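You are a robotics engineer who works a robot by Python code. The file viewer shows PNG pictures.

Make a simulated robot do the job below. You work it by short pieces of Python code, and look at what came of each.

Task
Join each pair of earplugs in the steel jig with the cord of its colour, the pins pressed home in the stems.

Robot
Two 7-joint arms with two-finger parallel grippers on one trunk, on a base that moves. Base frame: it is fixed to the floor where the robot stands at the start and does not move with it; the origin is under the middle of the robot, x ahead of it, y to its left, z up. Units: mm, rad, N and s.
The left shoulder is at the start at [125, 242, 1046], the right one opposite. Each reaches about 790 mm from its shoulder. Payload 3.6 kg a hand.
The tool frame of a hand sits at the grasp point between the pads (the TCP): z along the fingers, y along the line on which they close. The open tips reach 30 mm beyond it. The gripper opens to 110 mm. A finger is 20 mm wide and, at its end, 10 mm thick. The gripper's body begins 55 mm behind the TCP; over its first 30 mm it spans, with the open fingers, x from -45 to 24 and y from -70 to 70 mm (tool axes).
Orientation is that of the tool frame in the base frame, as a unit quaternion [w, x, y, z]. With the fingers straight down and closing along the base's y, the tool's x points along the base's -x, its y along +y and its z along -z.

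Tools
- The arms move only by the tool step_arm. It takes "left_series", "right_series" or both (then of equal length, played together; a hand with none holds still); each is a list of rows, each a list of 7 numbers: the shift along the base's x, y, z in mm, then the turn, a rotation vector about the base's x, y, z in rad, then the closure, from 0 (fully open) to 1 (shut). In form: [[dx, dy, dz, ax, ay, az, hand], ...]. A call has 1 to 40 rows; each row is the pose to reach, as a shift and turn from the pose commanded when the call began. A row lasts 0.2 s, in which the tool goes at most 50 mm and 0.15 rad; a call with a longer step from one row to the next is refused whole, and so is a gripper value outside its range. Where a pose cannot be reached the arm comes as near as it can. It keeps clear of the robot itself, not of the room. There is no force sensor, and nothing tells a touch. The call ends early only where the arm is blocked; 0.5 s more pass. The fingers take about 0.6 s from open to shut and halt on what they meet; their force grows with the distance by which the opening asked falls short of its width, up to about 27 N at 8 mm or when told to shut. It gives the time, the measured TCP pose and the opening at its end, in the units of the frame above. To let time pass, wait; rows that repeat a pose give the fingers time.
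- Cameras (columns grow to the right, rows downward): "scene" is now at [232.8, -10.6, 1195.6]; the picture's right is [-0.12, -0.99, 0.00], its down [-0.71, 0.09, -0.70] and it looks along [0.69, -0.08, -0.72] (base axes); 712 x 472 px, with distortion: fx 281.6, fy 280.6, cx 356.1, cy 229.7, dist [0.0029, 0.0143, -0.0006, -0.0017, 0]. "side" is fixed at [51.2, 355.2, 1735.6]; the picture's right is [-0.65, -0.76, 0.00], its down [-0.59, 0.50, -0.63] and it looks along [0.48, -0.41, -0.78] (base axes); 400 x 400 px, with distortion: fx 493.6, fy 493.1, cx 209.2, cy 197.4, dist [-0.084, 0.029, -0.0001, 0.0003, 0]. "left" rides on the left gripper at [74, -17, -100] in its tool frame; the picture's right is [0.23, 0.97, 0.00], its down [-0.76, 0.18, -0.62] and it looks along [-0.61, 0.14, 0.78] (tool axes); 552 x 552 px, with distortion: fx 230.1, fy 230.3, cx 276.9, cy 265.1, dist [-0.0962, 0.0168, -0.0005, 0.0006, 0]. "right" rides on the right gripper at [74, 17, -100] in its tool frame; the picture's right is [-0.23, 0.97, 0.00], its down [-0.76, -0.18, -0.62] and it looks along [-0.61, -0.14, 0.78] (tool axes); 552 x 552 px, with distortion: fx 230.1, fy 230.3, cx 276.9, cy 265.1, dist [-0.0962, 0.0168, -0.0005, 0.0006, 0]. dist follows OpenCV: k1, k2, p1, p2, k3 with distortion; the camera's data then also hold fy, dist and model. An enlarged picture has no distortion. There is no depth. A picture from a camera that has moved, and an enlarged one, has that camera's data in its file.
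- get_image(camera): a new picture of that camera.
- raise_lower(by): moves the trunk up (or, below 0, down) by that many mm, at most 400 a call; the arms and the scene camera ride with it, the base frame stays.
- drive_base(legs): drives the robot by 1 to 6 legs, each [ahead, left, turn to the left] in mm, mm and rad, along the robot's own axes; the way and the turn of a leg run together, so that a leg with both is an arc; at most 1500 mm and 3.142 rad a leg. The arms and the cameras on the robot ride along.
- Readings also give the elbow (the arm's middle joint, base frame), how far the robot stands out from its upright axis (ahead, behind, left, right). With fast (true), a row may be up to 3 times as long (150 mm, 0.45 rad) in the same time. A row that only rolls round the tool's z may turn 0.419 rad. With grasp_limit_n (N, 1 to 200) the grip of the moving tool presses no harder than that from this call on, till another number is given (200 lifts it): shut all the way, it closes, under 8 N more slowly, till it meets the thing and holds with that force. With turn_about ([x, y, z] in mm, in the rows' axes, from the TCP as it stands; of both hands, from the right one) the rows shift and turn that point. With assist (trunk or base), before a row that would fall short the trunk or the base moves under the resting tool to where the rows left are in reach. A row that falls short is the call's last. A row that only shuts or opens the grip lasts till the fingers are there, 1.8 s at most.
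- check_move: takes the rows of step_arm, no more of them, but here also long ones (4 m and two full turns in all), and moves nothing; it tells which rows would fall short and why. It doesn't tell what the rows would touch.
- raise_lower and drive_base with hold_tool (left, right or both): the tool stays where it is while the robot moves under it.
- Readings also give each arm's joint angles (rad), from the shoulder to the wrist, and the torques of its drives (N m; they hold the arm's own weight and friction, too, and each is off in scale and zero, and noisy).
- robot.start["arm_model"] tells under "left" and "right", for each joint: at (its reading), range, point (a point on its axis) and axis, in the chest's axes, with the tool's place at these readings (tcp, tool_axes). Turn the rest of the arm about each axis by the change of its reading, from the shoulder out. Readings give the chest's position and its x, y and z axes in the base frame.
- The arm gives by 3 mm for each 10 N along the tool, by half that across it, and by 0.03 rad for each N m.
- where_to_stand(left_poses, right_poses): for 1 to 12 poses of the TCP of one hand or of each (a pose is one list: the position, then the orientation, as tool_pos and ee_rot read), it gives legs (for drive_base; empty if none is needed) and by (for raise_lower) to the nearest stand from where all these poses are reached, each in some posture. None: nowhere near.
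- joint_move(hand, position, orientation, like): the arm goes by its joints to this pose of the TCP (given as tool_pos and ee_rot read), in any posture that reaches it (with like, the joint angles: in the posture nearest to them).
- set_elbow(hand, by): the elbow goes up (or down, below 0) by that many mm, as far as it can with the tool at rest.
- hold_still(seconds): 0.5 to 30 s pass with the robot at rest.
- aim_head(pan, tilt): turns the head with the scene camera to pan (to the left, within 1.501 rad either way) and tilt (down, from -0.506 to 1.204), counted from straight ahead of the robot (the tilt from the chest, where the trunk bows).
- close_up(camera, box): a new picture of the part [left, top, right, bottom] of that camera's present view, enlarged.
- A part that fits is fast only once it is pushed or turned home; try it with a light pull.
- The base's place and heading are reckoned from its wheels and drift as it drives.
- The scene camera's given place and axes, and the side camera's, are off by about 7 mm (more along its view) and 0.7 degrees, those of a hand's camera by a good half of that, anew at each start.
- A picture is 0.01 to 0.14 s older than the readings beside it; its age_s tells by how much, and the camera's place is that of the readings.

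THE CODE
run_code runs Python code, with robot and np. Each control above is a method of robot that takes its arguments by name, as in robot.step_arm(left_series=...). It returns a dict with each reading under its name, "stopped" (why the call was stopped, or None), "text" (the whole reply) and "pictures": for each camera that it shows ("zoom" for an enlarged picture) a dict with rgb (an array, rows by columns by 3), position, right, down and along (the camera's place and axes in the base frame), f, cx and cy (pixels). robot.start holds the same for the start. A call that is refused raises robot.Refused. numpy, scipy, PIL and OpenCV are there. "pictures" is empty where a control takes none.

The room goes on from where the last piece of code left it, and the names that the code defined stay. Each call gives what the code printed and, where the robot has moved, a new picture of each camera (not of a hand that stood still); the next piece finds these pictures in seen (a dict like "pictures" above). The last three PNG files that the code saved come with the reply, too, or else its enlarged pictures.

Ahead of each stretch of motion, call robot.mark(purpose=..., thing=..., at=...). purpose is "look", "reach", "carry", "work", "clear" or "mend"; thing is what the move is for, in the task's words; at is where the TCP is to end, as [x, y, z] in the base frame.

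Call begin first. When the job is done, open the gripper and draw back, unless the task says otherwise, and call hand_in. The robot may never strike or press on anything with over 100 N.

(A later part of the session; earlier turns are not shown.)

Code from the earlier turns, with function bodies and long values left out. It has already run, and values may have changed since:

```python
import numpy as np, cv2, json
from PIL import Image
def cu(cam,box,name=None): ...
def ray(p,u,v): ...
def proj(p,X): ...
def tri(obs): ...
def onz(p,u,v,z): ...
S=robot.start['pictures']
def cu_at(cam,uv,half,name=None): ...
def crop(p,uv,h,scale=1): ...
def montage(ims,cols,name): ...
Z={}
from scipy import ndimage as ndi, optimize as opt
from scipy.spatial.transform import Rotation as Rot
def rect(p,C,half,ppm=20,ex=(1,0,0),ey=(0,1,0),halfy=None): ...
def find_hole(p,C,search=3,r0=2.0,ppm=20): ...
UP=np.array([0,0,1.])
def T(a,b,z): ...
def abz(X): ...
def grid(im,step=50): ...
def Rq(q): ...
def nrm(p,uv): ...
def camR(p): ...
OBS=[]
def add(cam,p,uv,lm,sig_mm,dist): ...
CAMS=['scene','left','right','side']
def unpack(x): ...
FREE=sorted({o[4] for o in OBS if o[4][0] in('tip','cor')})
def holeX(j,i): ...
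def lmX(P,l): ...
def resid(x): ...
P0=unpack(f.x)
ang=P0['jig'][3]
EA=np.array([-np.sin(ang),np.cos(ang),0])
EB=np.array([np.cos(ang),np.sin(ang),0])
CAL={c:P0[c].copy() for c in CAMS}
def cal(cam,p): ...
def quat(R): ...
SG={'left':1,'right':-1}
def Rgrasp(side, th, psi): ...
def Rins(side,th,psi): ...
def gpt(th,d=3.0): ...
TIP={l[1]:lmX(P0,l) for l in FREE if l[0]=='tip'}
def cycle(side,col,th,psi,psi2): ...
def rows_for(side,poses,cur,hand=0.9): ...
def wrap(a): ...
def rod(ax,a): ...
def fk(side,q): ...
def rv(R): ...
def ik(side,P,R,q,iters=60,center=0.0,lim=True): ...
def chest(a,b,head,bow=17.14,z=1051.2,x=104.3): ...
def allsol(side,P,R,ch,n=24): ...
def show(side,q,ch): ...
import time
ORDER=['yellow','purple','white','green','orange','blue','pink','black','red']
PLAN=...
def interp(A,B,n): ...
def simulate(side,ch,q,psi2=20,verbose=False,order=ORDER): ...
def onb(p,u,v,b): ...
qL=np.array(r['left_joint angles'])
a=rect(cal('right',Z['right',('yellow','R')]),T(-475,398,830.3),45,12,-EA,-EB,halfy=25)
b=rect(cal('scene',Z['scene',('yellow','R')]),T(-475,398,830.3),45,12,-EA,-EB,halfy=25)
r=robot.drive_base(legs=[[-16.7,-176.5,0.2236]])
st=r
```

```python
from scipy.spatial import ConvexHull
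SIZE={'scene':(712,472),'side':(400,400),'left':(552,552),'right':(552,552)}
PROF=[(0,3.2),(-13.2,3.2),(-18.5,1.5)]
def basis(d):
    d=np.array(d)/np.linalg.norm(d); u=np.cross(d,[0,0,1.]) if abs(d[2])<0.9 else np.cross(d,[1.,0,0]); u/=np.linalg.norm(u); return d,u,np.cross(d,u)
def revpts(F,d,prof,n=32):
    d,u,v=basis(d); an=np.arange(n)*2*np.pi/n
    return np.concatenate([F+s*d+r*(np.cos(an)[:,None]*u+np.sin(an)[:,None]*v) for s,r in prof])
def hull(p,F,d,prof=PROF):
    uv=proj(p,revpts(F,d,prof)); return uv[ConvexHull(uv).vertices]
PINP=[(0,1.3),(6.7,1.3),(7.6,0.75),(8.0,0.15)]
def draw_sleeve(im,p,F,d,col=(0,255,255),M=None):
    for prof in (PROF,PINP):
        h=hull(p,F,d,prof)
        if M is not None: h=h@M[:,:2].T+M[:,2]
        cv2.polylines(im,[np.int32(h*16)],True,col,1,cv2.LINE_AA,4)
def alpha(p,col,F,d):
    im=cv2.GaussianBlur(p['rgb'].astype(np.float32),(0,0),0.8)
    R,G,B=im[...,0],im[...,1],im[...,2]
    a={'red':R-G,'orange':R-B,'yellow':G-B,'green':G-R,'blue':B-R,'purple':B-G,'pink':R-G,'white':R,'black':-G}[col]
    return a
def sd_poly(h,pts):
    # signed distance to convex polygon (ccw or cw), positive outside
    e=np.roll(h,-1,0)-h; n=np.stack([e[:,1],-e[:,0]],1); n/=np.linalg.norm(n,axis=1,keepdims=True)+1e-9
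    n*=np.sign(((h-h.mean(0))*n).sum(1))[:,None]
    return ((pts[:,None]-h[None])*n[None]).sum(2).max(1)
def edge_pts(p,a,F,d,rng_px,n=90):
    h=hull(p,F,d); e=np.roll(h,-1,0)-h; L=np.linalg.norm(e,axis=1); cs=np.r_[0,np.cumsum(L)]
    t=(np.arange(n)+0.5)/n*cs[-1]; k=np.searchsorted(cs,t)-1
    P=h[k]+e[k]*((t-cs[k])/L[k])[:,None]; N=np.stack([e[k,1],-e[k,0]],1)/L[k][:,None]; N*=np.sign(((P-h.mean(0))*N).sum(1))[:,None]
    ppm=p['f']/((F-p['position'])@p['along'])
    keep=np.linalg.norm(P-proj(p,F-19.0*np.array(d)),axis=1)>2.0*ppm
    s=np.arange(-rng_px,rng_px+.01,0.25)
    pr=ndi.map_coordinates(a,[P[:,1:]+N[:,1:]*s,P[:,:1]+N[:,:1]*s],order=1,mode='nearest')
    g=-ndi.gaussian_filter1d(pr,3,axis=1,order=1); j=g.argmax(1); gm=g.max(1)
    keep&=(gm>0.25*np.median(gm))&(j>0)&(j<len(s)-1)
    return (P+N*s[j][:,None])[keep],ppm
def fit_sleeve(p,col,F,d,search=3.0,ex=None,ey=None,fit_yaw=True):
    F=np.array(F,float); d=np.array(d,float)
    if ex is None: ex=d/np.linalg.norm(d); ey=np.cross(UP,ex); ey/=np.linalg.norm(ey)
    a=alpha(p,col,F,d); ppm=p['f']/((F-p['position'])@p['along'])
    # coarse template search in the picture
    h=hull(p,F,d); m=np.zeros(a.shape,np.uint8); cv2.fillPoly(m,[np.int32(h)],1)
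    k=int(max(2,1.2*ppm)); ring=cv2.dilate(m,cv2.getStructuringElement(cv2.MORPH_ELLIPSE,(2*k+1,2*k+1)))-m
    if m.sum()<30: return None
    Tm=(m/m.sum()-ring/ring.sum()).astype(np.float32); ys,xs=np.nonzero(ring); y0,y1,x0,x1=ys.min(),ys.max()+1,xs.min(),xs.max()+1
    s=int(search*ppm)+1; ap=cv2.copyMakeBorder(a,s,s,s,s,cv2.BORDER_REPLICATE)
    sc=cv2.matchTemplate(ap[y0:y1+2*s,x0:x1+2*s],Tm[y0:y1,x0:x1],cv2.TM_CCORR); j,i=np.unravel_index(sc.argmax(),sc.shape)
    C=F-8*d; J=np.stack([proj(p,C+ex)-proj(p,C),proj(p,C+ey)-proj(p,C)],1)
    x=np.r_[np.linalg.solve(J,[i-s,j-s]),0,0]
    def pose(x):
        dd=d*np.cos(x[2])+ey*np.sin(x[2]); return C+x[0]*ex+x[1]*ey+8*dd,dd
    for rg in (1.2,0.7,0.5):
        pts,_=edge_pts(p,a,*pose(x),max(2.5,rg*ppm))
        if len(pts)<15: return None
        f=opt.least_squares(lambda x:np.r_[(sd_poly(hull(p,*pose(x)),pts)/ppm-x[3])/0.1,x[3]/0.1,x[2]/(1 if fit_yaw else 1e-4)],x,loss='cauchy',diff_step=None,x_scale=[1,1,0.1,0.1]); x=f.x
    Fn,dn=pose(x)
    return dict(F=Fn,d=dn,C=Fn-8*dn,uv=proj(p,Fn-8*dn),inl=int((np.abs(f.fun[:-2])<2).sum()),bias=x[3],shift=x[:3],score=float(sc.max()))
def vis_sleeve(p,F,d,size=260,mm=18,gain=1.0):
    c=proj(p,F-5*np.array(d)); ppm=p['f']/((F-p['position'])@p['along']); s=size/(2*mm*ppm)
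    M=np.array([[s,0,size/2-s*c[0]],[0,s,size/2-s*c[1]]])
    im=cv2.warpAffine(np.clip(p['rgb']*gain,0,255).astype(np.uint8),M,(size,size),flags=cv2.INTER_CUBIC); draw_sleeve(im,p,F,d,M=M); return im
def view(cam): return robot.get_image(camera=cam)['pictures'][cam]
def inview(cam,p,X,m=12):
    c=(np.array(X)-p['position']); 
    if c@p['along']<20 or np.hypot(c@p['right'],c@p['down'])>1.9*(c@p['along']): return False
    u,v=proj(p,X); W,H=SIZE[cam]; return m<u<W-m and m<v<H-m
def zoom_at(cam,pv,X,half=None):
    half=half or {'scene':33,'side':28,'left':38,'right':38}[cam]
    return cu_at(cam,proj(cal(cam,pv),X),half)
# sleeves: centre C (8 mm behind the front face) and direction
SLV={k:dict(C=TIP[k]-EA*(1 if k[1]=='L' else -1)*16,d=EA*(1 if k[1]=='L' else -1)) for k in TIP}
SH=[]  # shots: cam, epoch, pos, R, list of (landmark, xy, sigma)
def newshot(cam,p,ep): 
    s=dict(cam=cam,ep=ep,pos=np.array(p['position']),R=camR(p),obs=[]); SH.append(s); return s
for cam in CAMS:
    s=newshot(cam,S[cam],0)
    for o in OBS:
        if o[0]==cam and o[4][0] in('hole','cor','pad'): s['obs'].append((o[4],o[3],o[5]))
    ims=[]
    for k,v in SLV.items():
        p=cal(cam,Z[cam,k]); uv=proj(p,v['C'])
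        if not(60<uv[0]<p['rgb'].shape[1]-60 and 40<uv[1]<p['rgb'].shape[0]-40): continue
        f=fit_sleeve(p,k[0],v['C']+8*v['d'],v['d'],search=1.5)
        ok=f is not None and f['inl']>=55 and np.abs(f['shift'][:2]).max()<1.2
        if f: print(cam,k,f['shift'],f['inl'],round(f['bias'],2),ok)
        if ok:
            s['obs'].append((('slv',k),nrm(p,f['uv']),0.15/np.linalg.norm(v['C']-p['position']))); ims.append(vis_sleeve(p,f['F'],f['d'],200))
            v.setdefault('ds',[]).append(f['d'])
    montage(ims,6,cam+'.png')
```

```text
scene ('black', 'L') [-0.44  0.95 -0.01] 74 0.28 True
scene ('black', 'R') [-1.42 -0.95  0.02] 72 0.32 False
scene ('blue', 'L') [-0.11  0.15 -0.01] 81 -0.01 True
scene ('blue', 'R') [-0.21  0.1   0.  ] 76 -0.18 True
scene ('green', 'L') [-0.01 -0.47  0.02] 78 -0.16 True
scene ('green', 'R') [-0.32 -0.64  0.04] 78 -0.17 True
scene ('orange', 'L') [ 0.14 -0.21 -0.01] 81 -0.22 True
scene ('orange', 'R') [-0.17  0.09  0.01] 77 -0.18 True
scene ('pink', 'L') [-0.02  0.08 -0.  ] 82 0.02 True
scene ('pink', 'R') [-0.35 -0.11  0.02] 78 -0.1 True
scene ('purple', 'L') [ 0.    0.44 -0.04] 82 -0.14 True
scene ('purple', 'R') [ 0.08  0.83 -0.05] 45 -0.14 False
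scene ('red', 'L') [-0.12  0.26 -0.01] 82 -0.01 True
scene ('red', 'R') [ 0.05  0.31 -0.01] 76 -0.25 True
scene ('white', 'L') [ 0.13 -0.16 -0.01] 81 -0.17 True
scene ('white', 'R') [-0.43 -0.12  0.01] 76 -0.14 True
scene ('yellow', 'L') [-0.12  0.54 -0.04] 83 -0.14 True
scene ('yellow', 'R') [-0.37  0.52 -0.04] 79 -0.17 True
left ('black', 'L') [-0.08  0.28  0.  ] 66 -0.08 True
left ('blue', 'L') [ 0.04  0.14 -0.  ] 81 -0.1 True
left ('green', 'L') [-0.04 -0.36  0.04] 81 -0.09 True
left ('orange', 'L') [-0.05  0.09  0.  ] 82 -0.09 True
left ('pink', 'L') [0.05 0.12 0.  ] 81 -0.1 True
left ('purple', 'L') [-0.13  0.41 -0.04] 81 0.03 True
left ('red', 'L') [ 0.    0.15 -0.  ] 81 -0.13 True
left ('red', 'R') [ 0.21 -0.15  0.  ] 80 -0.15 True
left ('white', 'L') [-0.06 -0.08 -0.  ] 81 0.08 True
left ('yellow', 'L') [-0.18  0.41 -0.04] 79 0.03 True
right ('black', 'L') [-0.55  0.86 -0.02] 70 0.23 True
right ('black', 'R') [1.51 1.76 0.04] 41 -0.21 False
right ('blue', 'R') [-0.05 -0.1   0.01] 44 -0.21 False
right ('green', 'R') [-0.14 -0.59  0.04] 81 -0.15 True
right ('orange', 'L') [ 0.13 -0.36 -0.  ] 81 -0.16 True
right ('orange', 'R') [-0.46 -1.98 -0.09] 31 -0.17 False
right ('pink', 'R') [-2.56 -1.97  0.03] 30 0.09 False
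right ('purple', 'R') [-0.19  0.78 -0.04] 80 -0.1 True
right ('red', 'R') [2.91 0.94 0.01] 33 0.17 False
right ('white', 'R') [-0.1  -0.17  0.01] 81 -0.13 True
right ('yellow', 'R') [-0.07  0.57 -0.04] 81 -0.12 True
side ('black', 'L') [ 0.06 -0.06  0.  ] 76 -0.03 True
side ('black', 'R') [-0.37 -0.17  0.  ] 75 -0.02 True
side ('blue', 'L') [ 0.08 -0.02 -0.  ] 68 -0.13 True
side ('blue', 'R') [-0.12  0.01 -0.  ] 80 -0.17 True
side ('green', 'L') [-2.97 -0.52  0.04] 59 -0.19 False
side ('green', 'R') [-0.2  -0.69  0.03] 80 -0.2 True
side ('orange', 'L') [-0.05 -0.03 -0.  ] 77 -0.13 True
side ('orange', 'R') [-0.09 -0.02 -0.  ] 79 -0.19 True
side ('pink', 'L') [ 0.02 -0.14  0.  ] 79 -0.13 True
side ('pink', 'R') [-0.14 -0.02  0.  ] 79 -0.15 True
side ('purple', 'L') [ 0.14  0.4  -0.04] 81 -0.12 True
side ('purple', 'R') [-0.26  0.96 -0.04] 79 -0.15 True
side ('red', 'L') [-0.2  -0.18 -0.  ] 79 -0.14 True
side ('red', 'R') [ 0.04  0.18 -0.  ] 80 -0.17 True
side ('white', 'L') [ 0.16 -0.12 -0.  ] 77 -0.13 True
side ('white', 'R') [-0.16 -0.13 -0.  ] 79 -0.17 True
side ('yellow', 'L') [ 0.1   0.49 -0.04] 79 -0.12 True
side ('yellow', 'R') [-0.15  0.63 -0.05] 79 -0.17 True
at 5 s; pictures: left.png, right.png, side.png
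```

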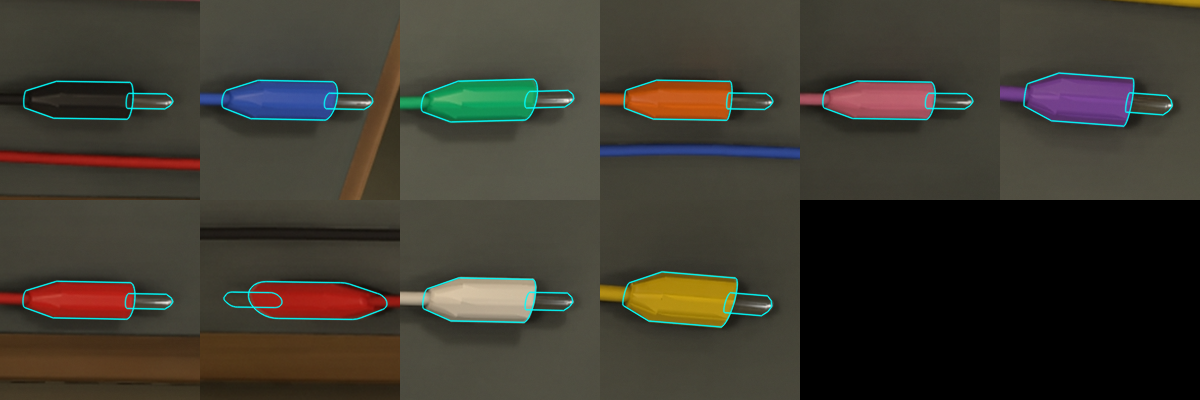

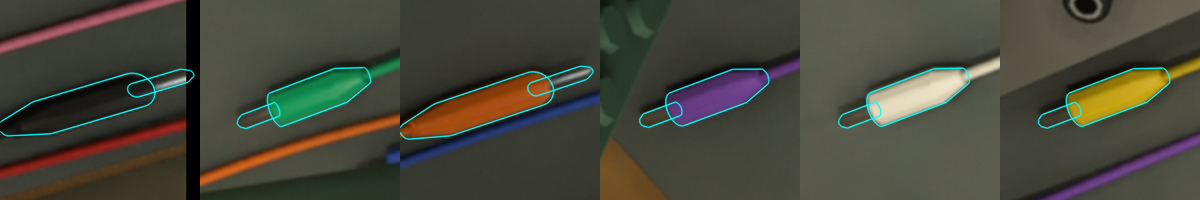

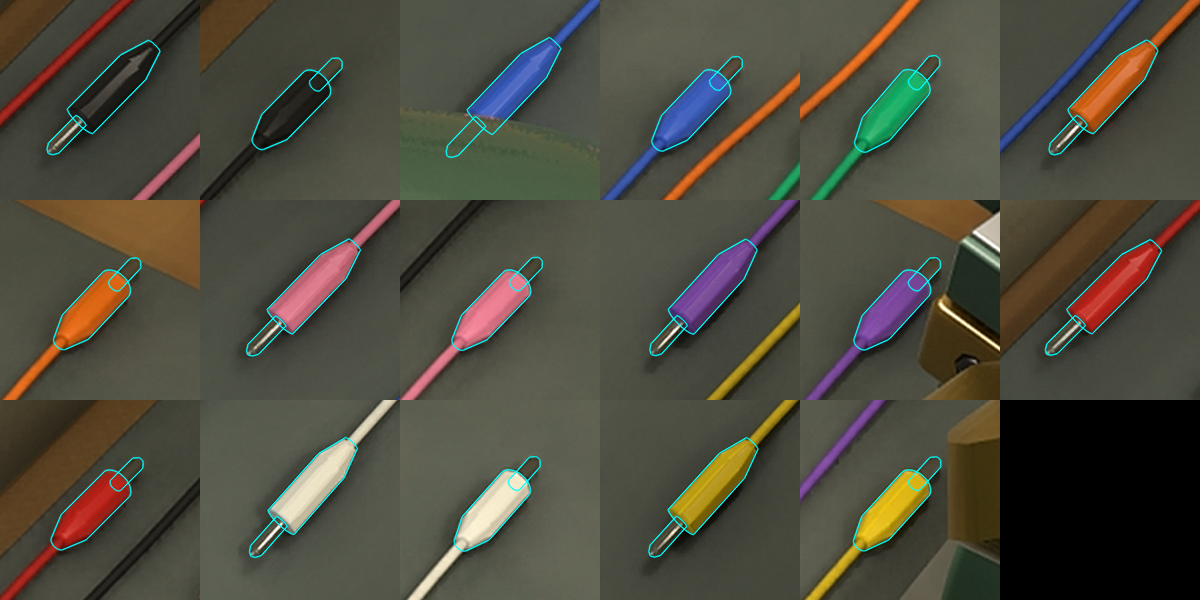

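```python
for s in SH:
    if s['cam'] in('scene','right'): s['obs']=[o for o in s['obs'] if not(o[0][0]=='slv' and o[0][1][0]=='black')]
for k,v in SLV.items():
    d=np.median(v.pop('ds'),0); v['d']=d/np.linalg.norm(d)
JIG=P0['jig'].copy()
def HX(i): return holeX(JIG,i)
ONMAT=set(SLV); OPEN=set(range(18))
def shoot(cam,holes=None,slvs=None,search=1.5,ep=1,name=None,verbose=False,tol=None,pv=None):
    pv=pv or view(cam); s=newshot(cam,pv,ep); pc=cal(cam,pv); ims=[]; dev=[]
    tol=tol or search*0.9
    for i in (sorted(OPEN) if holes is None else holes):
        X=HX(i)
        if not inview(cam,pc,X): continue
        dist=np.linalg.norm(X-pc['position']); el=(pc['position'][2]-X[2])/dist
        if el<0.2: continue
        p=cal(cam,zoom_at(cam,pv,X)); h=find_hole(p,X,search=search)
        ok=h['score']>0.45 and h['rms']<0.09 and 1.6<h['r']<2.05 and np.abs(h['X']-X).max()<tol
        if verbose: print(cam,i,h['X']-X,round(h['score'],2),round(h['rms'],3),round(h['r'],2),ok)
        if ok: s['obs'].append((('hole',i),nrm(p,h['uv']),(0.04+0.0001*dist)/dist)); dev.append(abz(h['X']-X)); ims.append(cv2.resize(h['vis'],(160,160)))
    for k in (sorted(ONMAT) if slvs is None else slvs):
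        v=SLV[k]
        if k[0]=='black' or not inview(cam,pc,v['C'],20): continue
        dist=np.linalg.norm(v['C']-pc['position'])
        p=cal(cam,zoom_at(cam,pv,v['C'])); f=fit_sleeve(p,k[0],v['C']+8*v['d'],v['d'],search=search)
        ok=f is not None and f['inl']>=72 and np.abs(f['shift'][:2]).max()<tol and abs(f['shift'][2])<0.04
        if verbose and f: print(cam,k,f['shift'],f['inl'],ok)
        if ok: s['obs'].append((('slv',k),nrm(p,f['uv']),(0.08+0.00015*dist)/dist)); dev.append(abz(f['C']-v['C'])); ims.append(vis_sleeve(p,f['F'],f['d'],160))
    if not s['obs']: SH.remove(s)
    else: print(cam,'marks',len(dev),'mean dev',np.mean(dev,0)[:2],'sd',np.std(dev,0)[:2])
    if name and ims: montage(ims,8,name)
    return s
t0=time.time()
for cam in ('scene','left','right'): shoot(cam,search=8,name=cam+'.png')
print(time.time()-t0)
```

```text
scene marks 32 mean dev [1.29 1.  ] sd [0.49 1.12]
left marks 16 mean dev [1.28 1.53] sd [0.7  0.97]
right marks 20 mean dev [ 1.35 -0.92] sd [0.29 0.48]
91.65685033798218
at 5 s; pictures: scene.png, left.png, right.png
```

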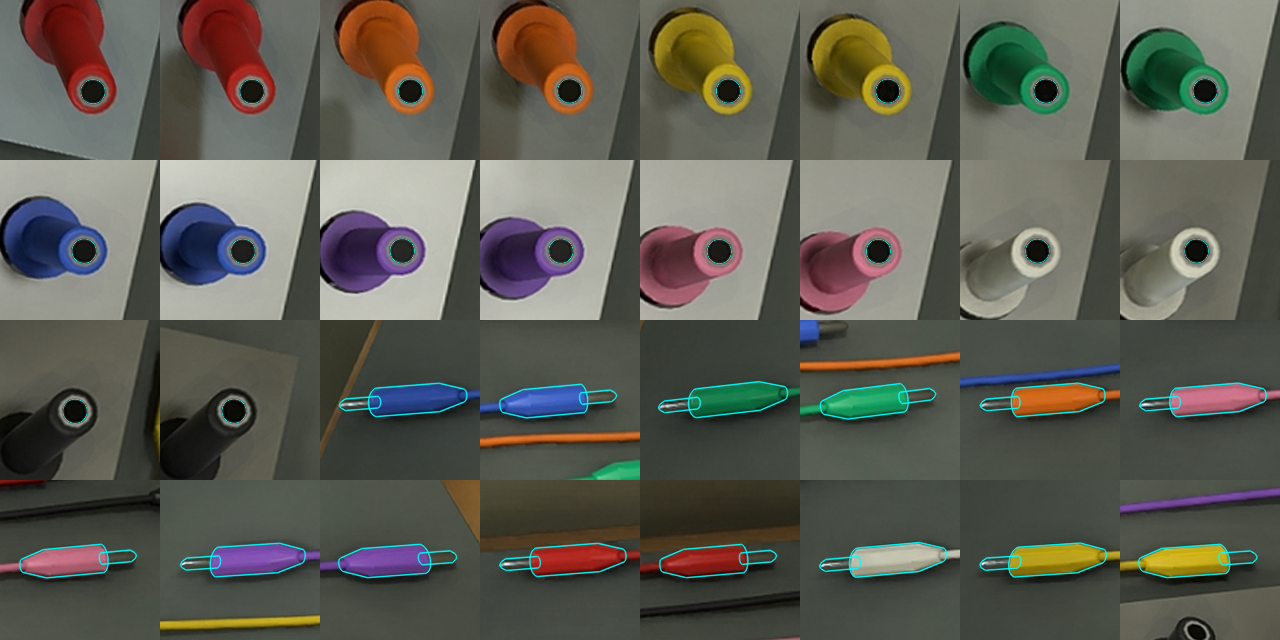

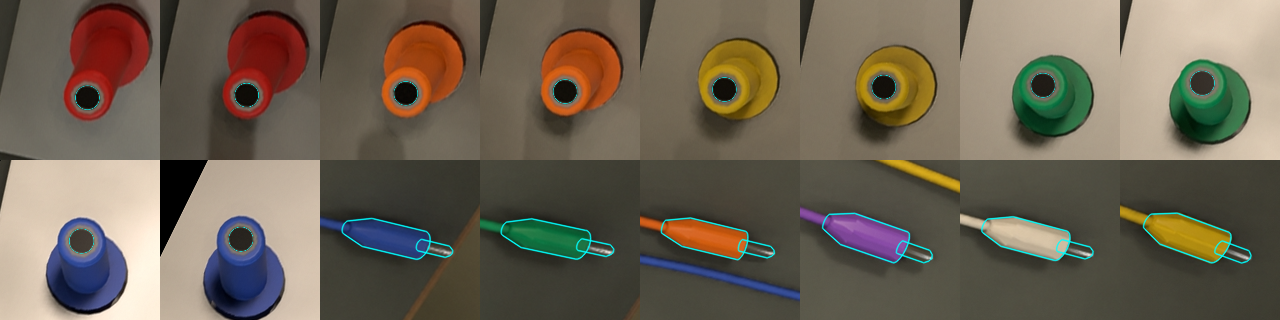

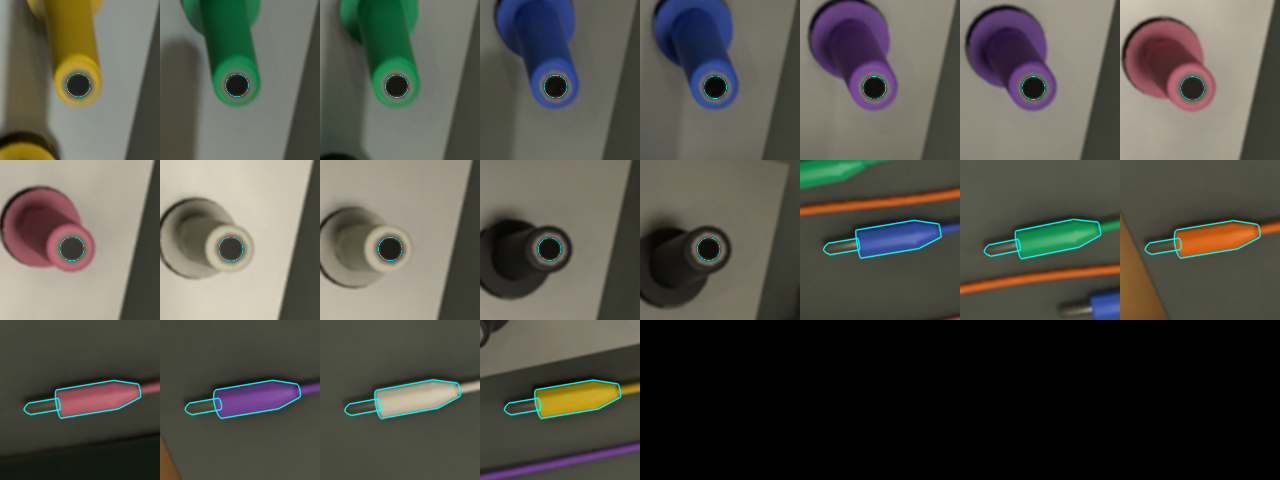

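```python
from scipy.sparse import lil_matrix
BP=dict(cam={c:CAL[c].copy() for c in CAMS},jig=JIG.copy(),z=P0['z'].copy(),pad=P0['pad'].copy(),ep=np.zeros(3),lm={})
for l in FREE:
    if l[0]=='cor': BP['lm'][l]=P0[l].copy()
for k,v in SLV.items(): BP['lm'][('slv',k)]=v['C'][:2].copy()
SIGT,SIGR=0.25,0.001
PADT={s:(np.array(robot.start[s+'_tool_pos']),Rq(robot.start[s+'_ee_rot'])) for s in SG}
def ba(verbose=True,update_slv=True):
    global JIG,EA,EB,ang
    lms=sorted({o[0] for s in SH for o in s['obs'] if o[0][0] in('slv','cor')},key=str); li={l:i for i,l in enumerate(lms)}
    x0=np.concatenate([BP['cam'][c] for c in CAMS]+[BP['jig'],BP['z'],BP['pad'],BP['ep']]+[BP['lm'][l] for l in lms]+[s.get('dx',np.zeros(6)) for s in SH])
    oL=40; oS=oL+2*len(lms)
    zi=np.array([0 if l[0]=='slv' else {'mat':1,'jig':2,'tab':3}[l[1][:3]] for l in lms])
    pads=[('pad',s,sy,sx) for s in SG for sy in(-1,1) for sx in(-1,1)]
    def idx(l): return l[1] if l[0]=='hole' else (18+len(lms)+pads.index(l) if l[0]=='pad' else 18+li[l])
    pre=[(np.array([idx(o[0]) for o in s['obs']]),np.array([o[1] for o in s['obs']]),np.array([o[2] for o in s['obs']])) for s in SH]
    def res(x):
        X=np.concatenate([np.array([holeX(x[24:30],i) for i in range(18)]),np.c_[x[oL:oS].reshape(-1,2),x[30:34][zi]]])
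        e=x[37:40]; X0=X@rod([0,0,1],e[2]).T+[e[0],e[1],0]
        PD=np.array([PADT[l[1]][0]+PADT[l[1]][1]@(x[34:37]*[l[3],l[2],1]) for l in pads])
        X=np.r_[X,PD];X0=np.r_[X0,PD]; r=[]
        Rc=Rot.from_rotvec(x[:24].reshape(4,6)[:,3:]).as_matrix(); D=x[oS:].reshape(-1,6); Rs=Rot.from_rotvec(D[:,3:]).as_matrix()
        for n,(s,(ii,xy,sg)) in enumerate(zip(SH,pre)):
            ci=CAMS.index(s['cam']); pv=np.array([0,0,125. if s['cam'] in SG else 0])
            c=((X0 if s['ep']==0 else X)[ii]-s['pos'])@s['R']
            own=(ii>=18+len(lms))&(s['cam'] in SG)
            c=np.where(own[:,None],c,(c-pv-D[n,:3])@Rs[n]+pv)
            c=(c-x[6*ci:6*ci+3])@Rc[ci]
            e2=((c[:,:2]/c[:,2:]-xy)/sg[:,None]).ravel()
            r.append(e2/np.sqrt(np.sqrt(1+e2*e2/4))); r.append(D[n]/np.array([SIGT]*3+[SIGR]*3))
        for ci,c in enumerate(CAMS):
            f=1 if c in('scene','side') else 0.55
            r.append(x[6*ci:6*ci+6]/(f*np.array([4,4,6,.008,.008,.008])))
        r.append((x[34:37]-[9.8,56,30])/[0.4,0.4,0.3]); r.append(x[37:40]/[5,5,0.02]); r.append([(x[30]-x[31]-3.25)/0.2])
        return np.concatenate(r)
    f=opt.least_squares(res,x0,method='lm',x_scale='jac',max_nfev=20*len(x0)); x=f.x
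    sd=np.sqrt(np.diag(np.linalg.pinv(f.jac.T@f.jac)))
    for ci,c in enumerate(CAMS): BP['cam'][c]=x[6*ci:6*ci+6].copy(); CAL[c]=BP['cam'][c]
    BP['jig']=x[24:30].copy();BP['z']=x[30:34].copy();BP['pad']=x[34:37].copy();BP['ep']=x[37:40].copy(); JIG=BP['jig']
    for l in lms:
        BP['lm'][l]=x[oL+2*li[l]:oL+2*li[l]+2].copy()
        if l[0]=='slv' and l[1] in ONMAT: SLV[l[1]]['C']=np.r_[BP['lm'][l],x[30]]
    for n,s in enumerate(SH): s['dx']=x[oS+6*n:oS+6*n+6].copy()
    ang=JIG[3]; EA=np.array([-np.sin(ang),np.cos(ang),0]); EB=np.array([np.cos(ang),np.sin(ang),0])
    if verbose:
        print('chi2',round(2*f.cost,1),'dof',len(f.fun)-len(x))
        for ci,c in enumerate(CAMS): print(c,x[6*ci:6*ci+3],x[6*ci+3:6*ci+6]*1000,'sd',sd[6*ci:6*ci+3],sd[6*ci+3:6*ci+6]*1000)
        print('jig',abz(HX(0)),np.degrees(ang).round(3),JIG[4:],'sd',sd[24:30]);print('z',BP['z'],sd[30:34],'pad',BP['pad'],'ep',BP['ep']*[1,1,1000])
        for s in SH[-verbose if verbose is not True else 0:]: print('  ',s['cam'],s['ep'],len(s['obs']),s['dx'][:3],s['dx'][3:]*1000)
t0=time.time();ba();print(time.time()-t0)
for k in SLV: print(k,abz(SLV[k]['C']),abz(SLV[k]['d']))
```

```text
chi2 135.2 dof 311
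scene [-8.19 -3.14  0.54] [8.65 7.91 1.01] sd [0.37 0.39 0.49] [0.95 0.94 0.93]
left [-1.1  -0.9  -2.69] [-0.98  1.75 -4.1 ] sd [0.23 0.31 0.49] [1.17 0.92 0.96]
right [ 0.45  3.02 -0.37] [  1.88 -10.41  -3.2 ] sd [0.3  0.31 0.48] [1.   0.93 0.92]
side [-4.88  0.04  2.82] [-6.22  2.53  1.68] sd [0.92 0.63 0.89] [1.12 1.29 1.25]
jig [132.64 364.36 862.99] 12.186 [32.15 72.31] sd [0.46 0.47 0.57 0.   0.04 0.08]
z [832.89 829.6  847.34 818.59] [0.59 0.62 0.63 1.07] pad [ 9.78 56.08 30.05] ep [-0.96 -3.54  5.25]
   scene 0 42 [0.03 0.15 0.26] [ 0.18 -0.05 -0.29]
   left 0 17 [ 0.05  0.4  -0.63] [ 0.53 -0.04 -0.26]
   right 0 24 [ 0.19 -0.1  -0.13] [-0.01 -0.43 -1.27]
   side 0 34 [-0.02  0.    0.  ] [-0.1   0.04  0.03]
   scene 1 32 [-0.06 -0.16 -0.26] [-0.04  0.17  0.3 ]
   left 1 16 [ 0.18 -0.8   0.68] [-0.53  0.22  0.43]
   right 1 20 [-0.13  0.47 -0.06] [ 0.13 -0.2   1.28]
3.6513864994049072
('black', 'L') [109.44 598.2  832.89] [ 1. -0.  0.]
('black', 'R') [-492.96  598.46  832.89] [-1.    0.01  0.  ]
('blue', 'L') [180.61 550.63 832.89] [ 1.   -0.01  0.  ]
('blue', 'R') [-422.21  550.78  832.89] [-1.    0.01  0.  ]
('green', 'L') [167.66 505.91 832.89] [ 1.   -0.04  0.  ]
('green', 'R') [-434.72  527.79  832.89] [-1.    0.04  0.  ]
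('orange', 'L') [ 78.42 541.15 832.89] [ 1.   -0.01  0.  ]
('orange', 'R') [-524.5   541.14  832.89] [-1.    0.01  0.  ]
('pink', 'L') [145.71 578.73 832.89] [ 1.   -0.01  0.  ]
('pink', 'R') [-456.98  581.26  832.89] [-1.    0.02  0.  ]
('purple', 'L') [ 84.04 432.47 832.89] [1.   0.03 0.  ]
('purple', 'R') [-518.21  409.9   832.89] [-1.   -0.03  0.  ]
('red', 'L') [149.35 610.29 832.89] [ 1. -0.  0.]
('red', 'R') [-453.38  610.51  832.89] [-1.    0.01  0.  ]
('white', 'L') [127.02 476.99 832.89] [ 1.   -0.01  0.  ]
('white', 'R') [-475.72  476.55  832.89] [-1.    0.01  0.  ]
('yellow', 'L') [133.05 420.49 832.89] [1.   0.04 0.  ]
('yellow', 'R') [-469.14  395.91  832.89] [-1.   -0.04  0.  ]
at 5 s; pictures: none, as the robot has not moved
```

```python
SIGT=0.45
def chest_of(r): return np.array(r['chest position']),np.array(r['chest axes']).T
ch=chest_of(st)
def bodypts(P,R):
    L=[[x,y,z] for x in(-45,24) for y in(-70,70) for z in(-55,-130)]+[[x,y,30] for x in(-10,10) for y in(-65,65)]+[[95,y,z] for y in(-40,40) for z in(-80,-125)]
    return P+np.array(L)@R.T
TH=42
G=SLV['yellow','R']['C']; R1=Rgrasp('right',TH,0)
for up in (150,):
    Pt=G+UP*up-R1@gpt(TH)
    q1,ep,er=ik('right',ch[1].T@(Pt-ch[0]),ch[1].T@R1,[1.5,0.59,-2.04,1.8,1.99,-2.26,0.54],60,center=0.7); print(show('right',q1,ch),ep,er)
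    q0=np.array(st['right_joint angles'])
    for t in np.linspace(0,1,11):
        p,r,pts,_=fk('right',q0+(q1-q0)*t); P=ch[0]+ch[1]@p; B=np.array([abz(x) for x in bodypts(P,ch[1]@r)])
        print(round(t,1),abz(P).round(),B.min(0).round(),B.max(0).round(),abz(ch[0]+ch[1]@pts[5]).round())
R1l=Rgrasp('left',TH,0); Pl=SLV['yellow','L']['C']+UP*60-R1l@gpt(TH)
cur={s:(np.array(st[s+'_tool_pos']),Rq(st[s+'_ee_rot'])) for s in SG}
for col in ORDER:
    c=cycle('left',col,*PLAN[col],20)
    print(col,robot.check_move(left_series=rows_for('left',[(Pl,R1l)]+c,cur['left']))['text'])
```

```text
[ 2.19  0.6  -2.2   2.05  2.39 -2.27  0.56] margin 0.36(j3) elbow [-570.  296. 1277.] 0.003128148949239653 1.2124165121001456e-05
0.0 [-400.  309. 1084.] [-470.  214. 1054.] [-330.  355. 1214.] [-400.  310. 1274.]
0.1 [-332.  286. 1086.] [-440.  204. 1037.] [-261.  361. 1234.] [-389.  321. 1264.]
0.2 [-264.  267. 1116.] [-403.  198. 1059.] [-193.  378. 1273.] [-378.  332. 1253.]
0.3 [-206.  278. 1163.] [-360.  212. 1119.] [-147.  400. 1308.] [-368.  342. 1241.]
0.4 [-172.  331. 1198.] [-313.  263. 1159.] [-134.  415. 1313.] [-358.  351. 1229.]
0.5 [-167.  408. 1194.] [-312.  294. 1126.] [-120.  474. 1309.] [-349.  359. 1216.]
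0.6 [-197.  477. 1146.] [-349.  347. 1080.] [-136.  520. 1265.] [-342.  367. 1202.]
0.7 [-257.  505. 1075.] [-399.  364. 1006.] [-201.  553. 1212.] [-336.  375. 1189.]
0.8 [-332.  487. 1017.] [-435.  346.  957.] [-262.  556. 1166.] [-332.  382. 1175.]
0.9 [-403.  440.  995.] [-466.  334.  951.] [-299.  512. 1154.] [-330.  389. 1162.]
1.0 [-456.  396. 1009.] [-484.  326.  980.] [-336.  466. 1165.] [-329.  396. 1150.]
yellow every row is in reach
purple every row is in reach
white every row is in reach
green every row is in reach
orange every row is in reach
blue every row is in reach
pink every row is in reach
black left hand would fall short: row 5, 6, 7 (row 5: the arm would meet the other arm; short by 41.0 mm and 0.122 rad; the last pose is in reach with the trunk moved by 100.0 mm; with assist the robot looks for a place from which the rows are in reach)
red every row is in reach
at 5 s; pictures: scene, side
```

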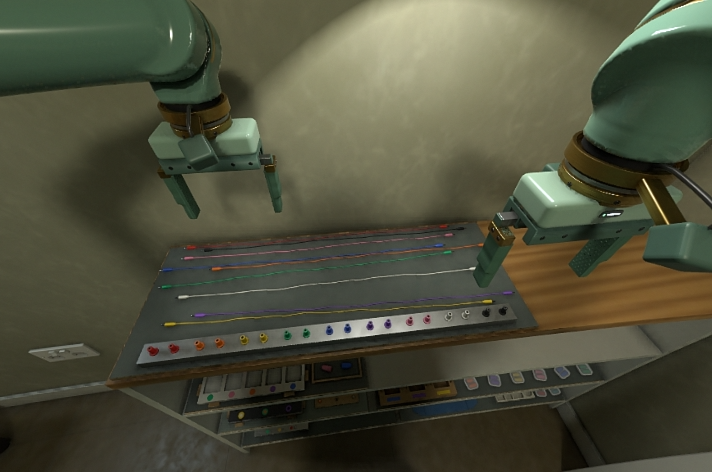

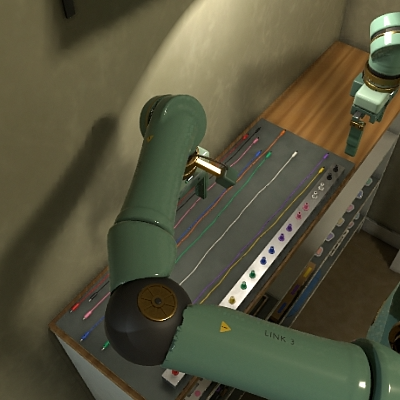

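```python
from scipy.interpolate import PchipInterpolator
from scipy.spatial.transform import Slerp
CMD={s:[cur[s][0].copy(),cur[s][1].copy(),0.0] for s in SG}   # commanded TCP pose and closure
GP0=np.array([-8.0,0,27.8])   # fingertip point about which paths are laid
def clo(w): return float(np.clip(1-w/110,0,1))
def meas(side,r=None):
    r=r or st; return np.array(r[side+'_tool_pos']),Rq(r[side+'_ee_rot'])
def curve(side,keys):
    K=[CMD[side]]+list(keys)
    G=np.array([k[0]+k[1]@GP0 for k in K]); Rs=Rot.from_matrix(np.array([k[1] for k in K])); Hh=np.array([k[2] for k in K])
    c=[max(np.linalg.norm(G[i+1]-G[i])/45,np.linalg.norm(rv(K[i+1][1]@K[i][1].T))/0.14,1e-3) for i in range(len(K)-1)]
    s=np.r_[0,np.cumsum(c)]; f=PchipInterpolator(s,G) if len(K)>2 else (lambda t:G[0]+(G[1]-G[0])*t/s[1]); sl=Slerp(s,Rs)
    def at(u):
        t=min(max(u,0),1)*s[-1]; R=sl(t).as_matrix(); return f(t)-R@GP0,R,float(np.interp(t,s,Hh))
    return at,s[-1]
def ease(n,k=2.0):
    v=np.minimum(np.minimum(np.arange(n)+1,n-np.arange(n))/(k+0.5),1); return np.cumsum(v)/v.sum()
def sample(side,keys,n):
    at,_=curve(side,keys); return [at(u) for u in ease(n)]
def ok_steps(side,ps,vmax):
    prev=CMD[side]
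    for p in ps:
        if np.linalg.norm(p[0]-prev[0])>vmax or np.linalg.norm(rv(p[1]@prev[1].T))>0.145: return False
        prev=p
    return True
def to_rows(side,ps):
    P,R,_=CMD[side]; return [[*map(float,p[0]-P),*map(float,rv(p[1]@R.T)),float(p[2])] for p in ps]
def plan(moves,n=1,vmax=48):
    while True:
        ps={s:sample(s,k,n) for s,k in moves.items()}
        if all(ok_steps(s,ps[s],vmax) for s in ps): return ps
        n+=1
def run(ps,**kw):
    global st
    r=robot.step_arm(**{s+'_series':to_rows(s,p) for s,p in ps.items()},**kw)
    for s,p in ps.items(): CMD[s]=[p[-1][0].copy(),p[-1][1].copy(),p[-1][2]]
    st=r
    if r['stopped']: print('STOPPED',r['stopped']); print(r['text'])
    for k in r:
        if 'short' in k: print(k,r[k])
    for s in ps:
        P,R=meas(s); print(s,'t',r['time'],'err',abz(P-CMD[s][0]),(abz(rv(R@CMD[s][1].T))*1000).round(),'w',r[s+'_width'],'q',np.array(r[s+'_joint angles']))
    return r
def chk(ps):
    t=robot.check_move(**{s+'_series':to_rows(s,p) for s,p in ps.items()})['text']; return t
def go(moves,n=1,vmax=48,check=True,**kw):
    ps=plan(moves,n,vmax)
    if check:
        t=chk(ps)
        if 'every row is in reach' not in t: print('NOT MOVED:',t); return None
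    return run(ps,**kw)
def pose(G,R,th,w,d=3.0): return (np.array(G)-R@gpt(th,d),R,clo(w))
def mark(purpose,thing,P): robot.mark(purpose=purpose,thing=thing,at=[float(round(x,1)) for x in P])
def yaw_of(side,d): return float(np.degrees(np.arctan2(d@EB,SG[side]*(d@EA))))
v=SLV['yellow','L']; R1=Rgrasp('left',45,yaw_of('left',v['d']))
k=pose(v['C']+UP*45,R1,45,14)
ps=plan({'left':[k]}); print(len(ps['left']),chk(ps))
for p in ps['left']:
    B=np.array([abz(x) for x in bodypts(p[0],p[1])]); print(B.min(0).round(),B.max(0).round())
```

```text
14 every row is in reach
[-106.  382. 1035.] [  38.  527. 1198.]
[-105.  378. 1022.] [  48.  535. 1191.]
[-103.  375. 1006.] [  61.  543. 1182.]
[-100.  373.  990.] [  73.  549. 1174.]
[-96. 371. 975.] [  85.  553. 1165.]
[-90. 371. 961.] [  95.  554. 1156.]
[-83. 371. 947.] [ 105.  553. 1146.]
[-75. 371. 934.] [ 113.  549. 1134.]
[-65. 373. 921.] [ 121.  542. 1122.]
[-53. 370. 910.] [ 127.  533. 1109.]
[-39. 363. 898.] [ 133.  521. 1094.]
[-23. 356. 887.] [ 139.  506. 1079.]
[-10. 351. 879.] [ 143.  493. 1066.]
[ -7. 346. 875.] [ 150.  489. 1059.]
at 5 s; pictures: scene, side
```

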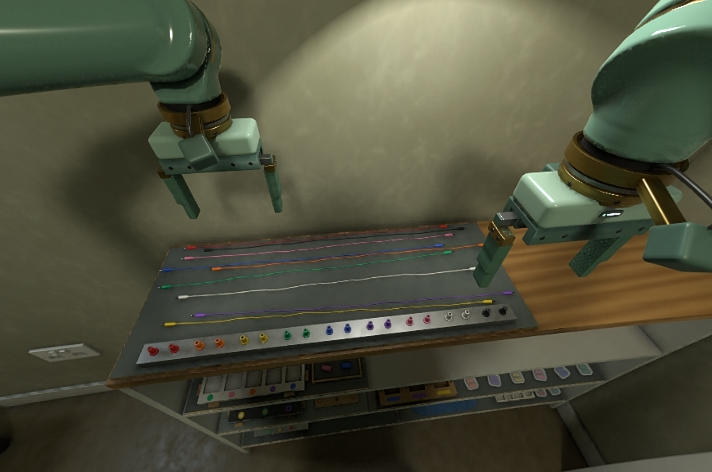

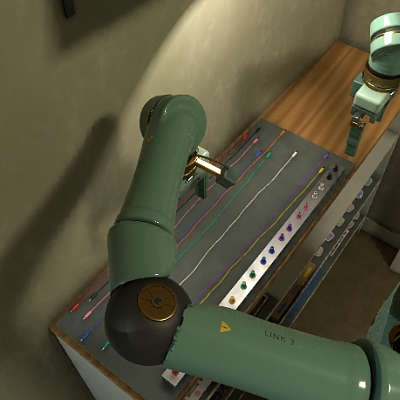

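```python
R1=Rgrasp('left',42,yaw_of('left',v['d'])); k=pose(v['C']+UP*45,R1,42,14)
mark('reach','left end of the yellow cord',k[0])
r=go({'left':[k]}); print(r['text'])
```

```text
left t 7.7 err [ 0.85 -1.41  0.53] [ 3. -1. -1.] w 13.8 q [ 1.66  0.66 -1.91  1.88  2.12 -2.48  0.61]
time: 7.7
left_tool_pos: [383.6, 206.9, 904.4]
left_ee_rot: [-0.275, 0.6, 0.715, 0.229]
left_width: 13.8
left_joint angles: [1.663, 0.658, -1.906, 1.88, 2.121, -2.482, 0.611]
left_joint torques: [15.08, 0.1, 6.4, 0.04, -0.28, -0.29, 0.05]
left_elbow: [243.8, 298.5, 1146.1]
right_tool_pos: [386.5, -325.5, 1084.5]
right_ee_rot: [-0.001, -0.111, 0.994, 0.0]
right_width: 110.2
right_joint angles: [1.937, 1.054, -1.395, 2.36, -1.998, 2.171, -2.557]
right_joint torques: [8.72, -0.78, 5.1, -1.78, 0.03, 0.01, -0.01]
right_elbow: [358.5, -607.0, 1217.5]
left joints allow a turn about the tool's z of: [3.84, -2.618]
trunk travel left (down, up): [-290.0, 473.0]
robot x, y, heading: [0.6, -175.2, 0.225]
stands out: [510.0, 292.0, 481.0, 564.0]
chest position: [59.2, -163.9, 1176.3]
chest axes: [[0.9634, 0.2173, -0.157], [-0.22, 0.9755, 0.0001], [0.1532, 0.0345, 0.9876]]
head pan, tilt: [-0.122, 0.799]
at 8 s; pictures: scene, left, side
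```

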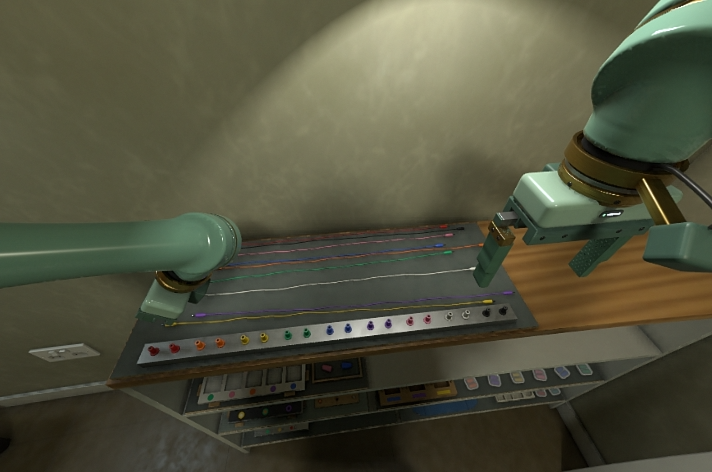

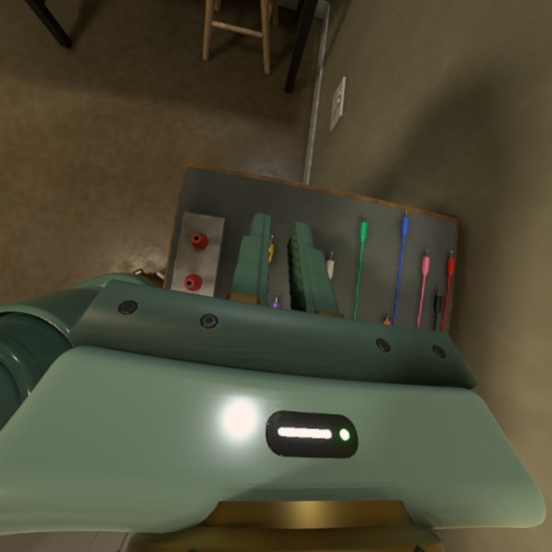

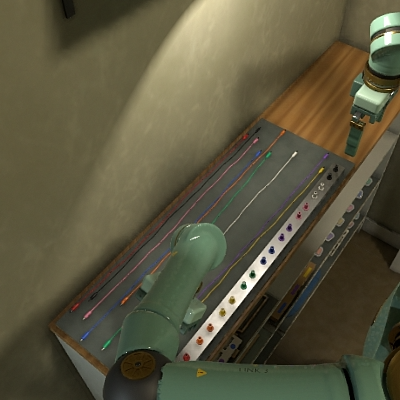

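```python
sL=shoot('left',search=2.5,name='a.png',verbose=True)
v=SLV['yellow','R']; R1=Rgrasp('right',40,yaw_of('right',v['d'])); k=pose(v['C']+UP*130,R1,40,110)
mark('reach','right end of the yellow cord',k[0])
try:
    r=robot.joint_move(hand='right',position=[float(x) for x in k[0]],orientation=quat(R1),like=[2.1,0.6,-2.1,2.05,2.3,-2.27,0.56]); st=r; print(r['text'])
    CMD['right']=[k[0].copy(),R1.copy(),0.0]
except robot.Refused as e: print('refused',e)
```

```text
left 0 [-0.14 -0.82  0.  ] 1.04 0.036 1.89 True
left 1 [ 0.03 -1.04  0.  ] 1.07 0.029 1.9 True
left 2 [ 0.45 -2.72  0.  ] -0.01 0.257 1.97 False
left 3 [-2.29 -0.85  0.  ] -0.0 0.218 1.94 False
left 4 [-0.75  0.33  0.  ] -0.0 0.244 2.0 False
left 5 [-1.47 -1.43  0.  ] -0.0 0.254 2.02 False
left 6 [-1.94 -0.74  0.  ] -0.01 0.329 1.83 False
left ('blue', 'L') [-0.22 -0.24 -0.01] 82 True
left ('green', 'L') [-0.35 -0.19 -0.  ] 82 True
left ('orange', 'L') [ 3.07 -0.91  0.04] 41 False
left ('pink', 'L') [ 0.04 -0.93 -0.  ] 77 True
left ('purple', 'L') [-1.05 -0.34  0.02] 52 False
left ('red', 'L') [ 0.31 -1.1  -0.  ] 77 True
left ('white', 'L') [-0.5  -0.14  0.  ] 54 False
left ('yellow', 'L') [-1.    0.26  0.  ] 59 False
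left marks 6 mean dev [-0.33  0.33] sd [0.46 0.53]
time: 13.0
left_tool_pos: [385.1, 208.3, 906.1]
left_ee_rot: [-0.274, 0.599, 0.717, 0.229]
left_width: 13.8
left_joint angles: [1.651, 0.656, -1.899, 1.869, 2.112, -2.482, 0.607]
left_joint torques: [14.42, -0.34, 6.59, -0.19, -0.31, -0.4, 0.01]
left_elbow: [243.1, 300.0, 1147.5]
right_tool_pos: [483.4, -363.6, 988.3]
right_ee_rot: [0.219, 0.722, -0.602, 0.261]
right_width: 110.2
right_joint angles: [2.133, 0.618, -2.208, 2.026, 2.325, -2.197, 0.541]
right_joint torques: [13.07, -1.47, 4.81, -1.53, -0.04, -0.43, -0.06]
right_elbow: [414.6, -496.2, 1263.6]
trunk travel left (down, up): [-290.0, 473.0]
robot x, y, heading: [0.6, -175.2, 0.225]
stands out: [511.0, 292.0, 480.0, 477.0]
chest position: [58.4, -162.1, 1178.1]
chest axes: [[0.9637, 0.2174, -0.1552], [-0.2201, 0.9755, -0.0001], [0.1514, 0.0342, 0.9879]]
head pan, tilt: [-0.122, 0.799]
at 13 s; pictures: scene, right, side, a.png
```

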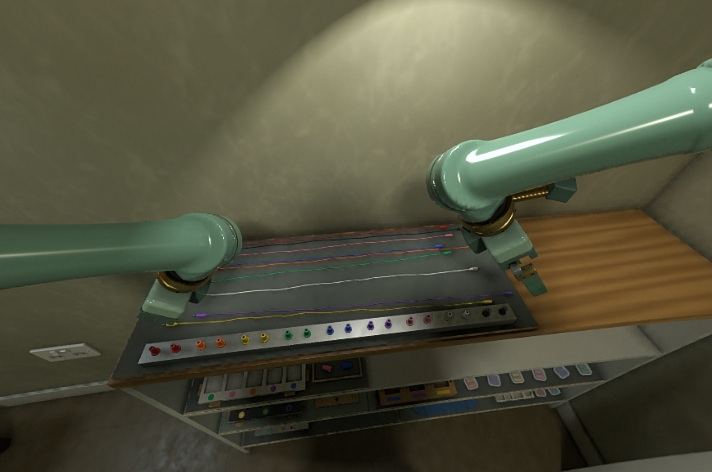

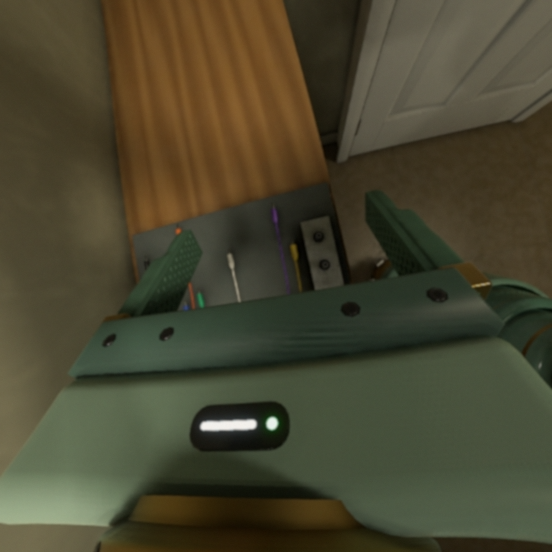

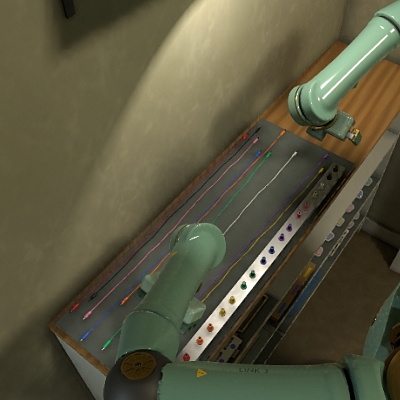

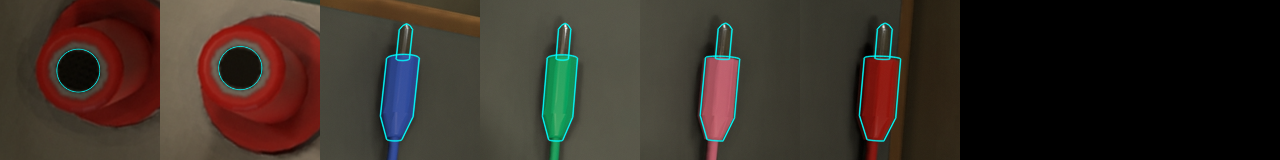

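```python
sL=shoot('left',holes=[0,1],slvs=[(c,'L') for c in('blue','green','pink','red')],search=2.5)
sR=shoot('right',holes=[16,17],slvs=[(c,'R') for c in('yellow','purple','white','green','orange')],search=2.5,verbose=True)
ba(verbose=4)
# nominal camera mounts in the tool frame
MOUNT={}
for s,sy in(('left',-1),('right',1)):
    Rs=[];Ps=[]
    for r_,pv in ((robot.start,S[s]),(st,view(s))):
        P,R=meas(s,r_); Rs.append(R.T@camR(pv)); Ps.append(R.T@(pv['position']-P))
    print(s,Ps,rv(Rs[0]@Rs[1].T)*1000,np.round(Rs[0]*1e4))
    MOUNT[s]=(np.mean(Ps,0),Rot.from_matrix(np.array(Rs)).mean().as_matrix())
def toolcam(side,p):
    # picture p with its calibrated place given in the tool frame
    q=dict(p); q['position']=MOUNT[side][0]; q['right'],q['down'],q['along']=MOUNT[side][1].T; return cal(side,q)
p=toolcam('left',cu('left',[235,195,325,285])); im=np.clip(p['rgb']*1.8,0,255).astype(np.uint8)
w=st['left_width']/2+BP['pad'][1]-55
for sy in(-1,1):
    L=np.array([[BP['pad'][0],sy*w,-20],[BP['pad'][0],sy*w,30],[-BP['pad'][0],sy*w,30],[-BP['pad'][0],sy*w,-20]])
    for q in proj(p,L): cv2.circle(im,tuple(np.int32(q*16)),48,(255,0,0),1,cv2.LINE_AA,4)
Image.fromarray(cv2.resize(im,None,fx=1.6,fy=1.6)).save('a.png')
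```

```text
left marks 6 mean dev [0.26 0.55] sd [0.25 0.67]
right 16 [2.45 0.37 0.  ] 0.98 0.026 1.85 False
right 17 [2.49 0.07 0.  ] 1.03 0.026 1.84 False
right ('yellow', 'R') [ 0.27  2.71 -0.01] 82 False
right ('purple', 'R') [ 0.74  2.84 -0.01] 81 False
right ('white', 'R') [ 0.51  3.38 -0.02] 82 False
right ('green', 'R') [ 0.27  3.88 -0.01] 82 False
right ('orange', 'R') [0.73 3.58 0.05] 46 False
chi2 136.5 dof 335
scene [-8.06 -3.13  0.82] [8.96 7.5  0.62] sd [0.45 0.47 0.55] [0.94 0.93 0.9 ]
left [-1.37 -0.59 -2.32] [ 0.16  2.08 -3.43] sd [0.22 0.28 0.5 ] [1.02 0.77 0.91]
right [0.52 2.91 0.04] [  1.69 -10.07  -3.63] sd [0.28 0.3  0.52] [0.98 0.92 0.89]
side [-4.46  0.24  3.65] [-5.99  2.13  1.79] sd [1.   0.73 0.9 ] [1.12 1.31 1.24]
jig [131.79 364.29 863.33] 12.245 [32.11 72.22] sd [0.3  0.36 0.56 0.   0.04 0.07]
z [833.32 830.04 847.81 819.03] [0.59 0.62 0.62 1.06] pad [ 9.74 55.98 29.98] ep [-0.92 -2.92  4.39]
   left 1 16 [ 0.16 -1.01  0.5 ] [-0.68  0.91 -0.64]
   right 1 20 [-0.04  0.87 -0.18] [0.21 0.08 0.9 ]
   left 1 6 [-0.01 -0.42  0.41] [ 0.08 -0.36  1.94]
   left 1 6 [-0.17  0.3   0.56] [ 0.38 -0.68 -0.13]
left [array([ 72.17, -16.81, -99.33]), array([ 72.53, -17.86, -99.49])] [2.33 0.8  1.68] [[ 2243. -7631. -6061.]
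 [ 9745.  1768.  1381.]
 [   18. -6217.  7833.]]
right [array([  72.1 ,   17.9 , -100.79]), array([  73.5 ,   15.61, -101.95])] [-0.38 -2.87 -1.16] [[-2277. -7605. -6081.]
 [ 9737. -1797. -1399.]
 [  -28. -6239.  7815.]]
at 13 s; pictures: a.png
```

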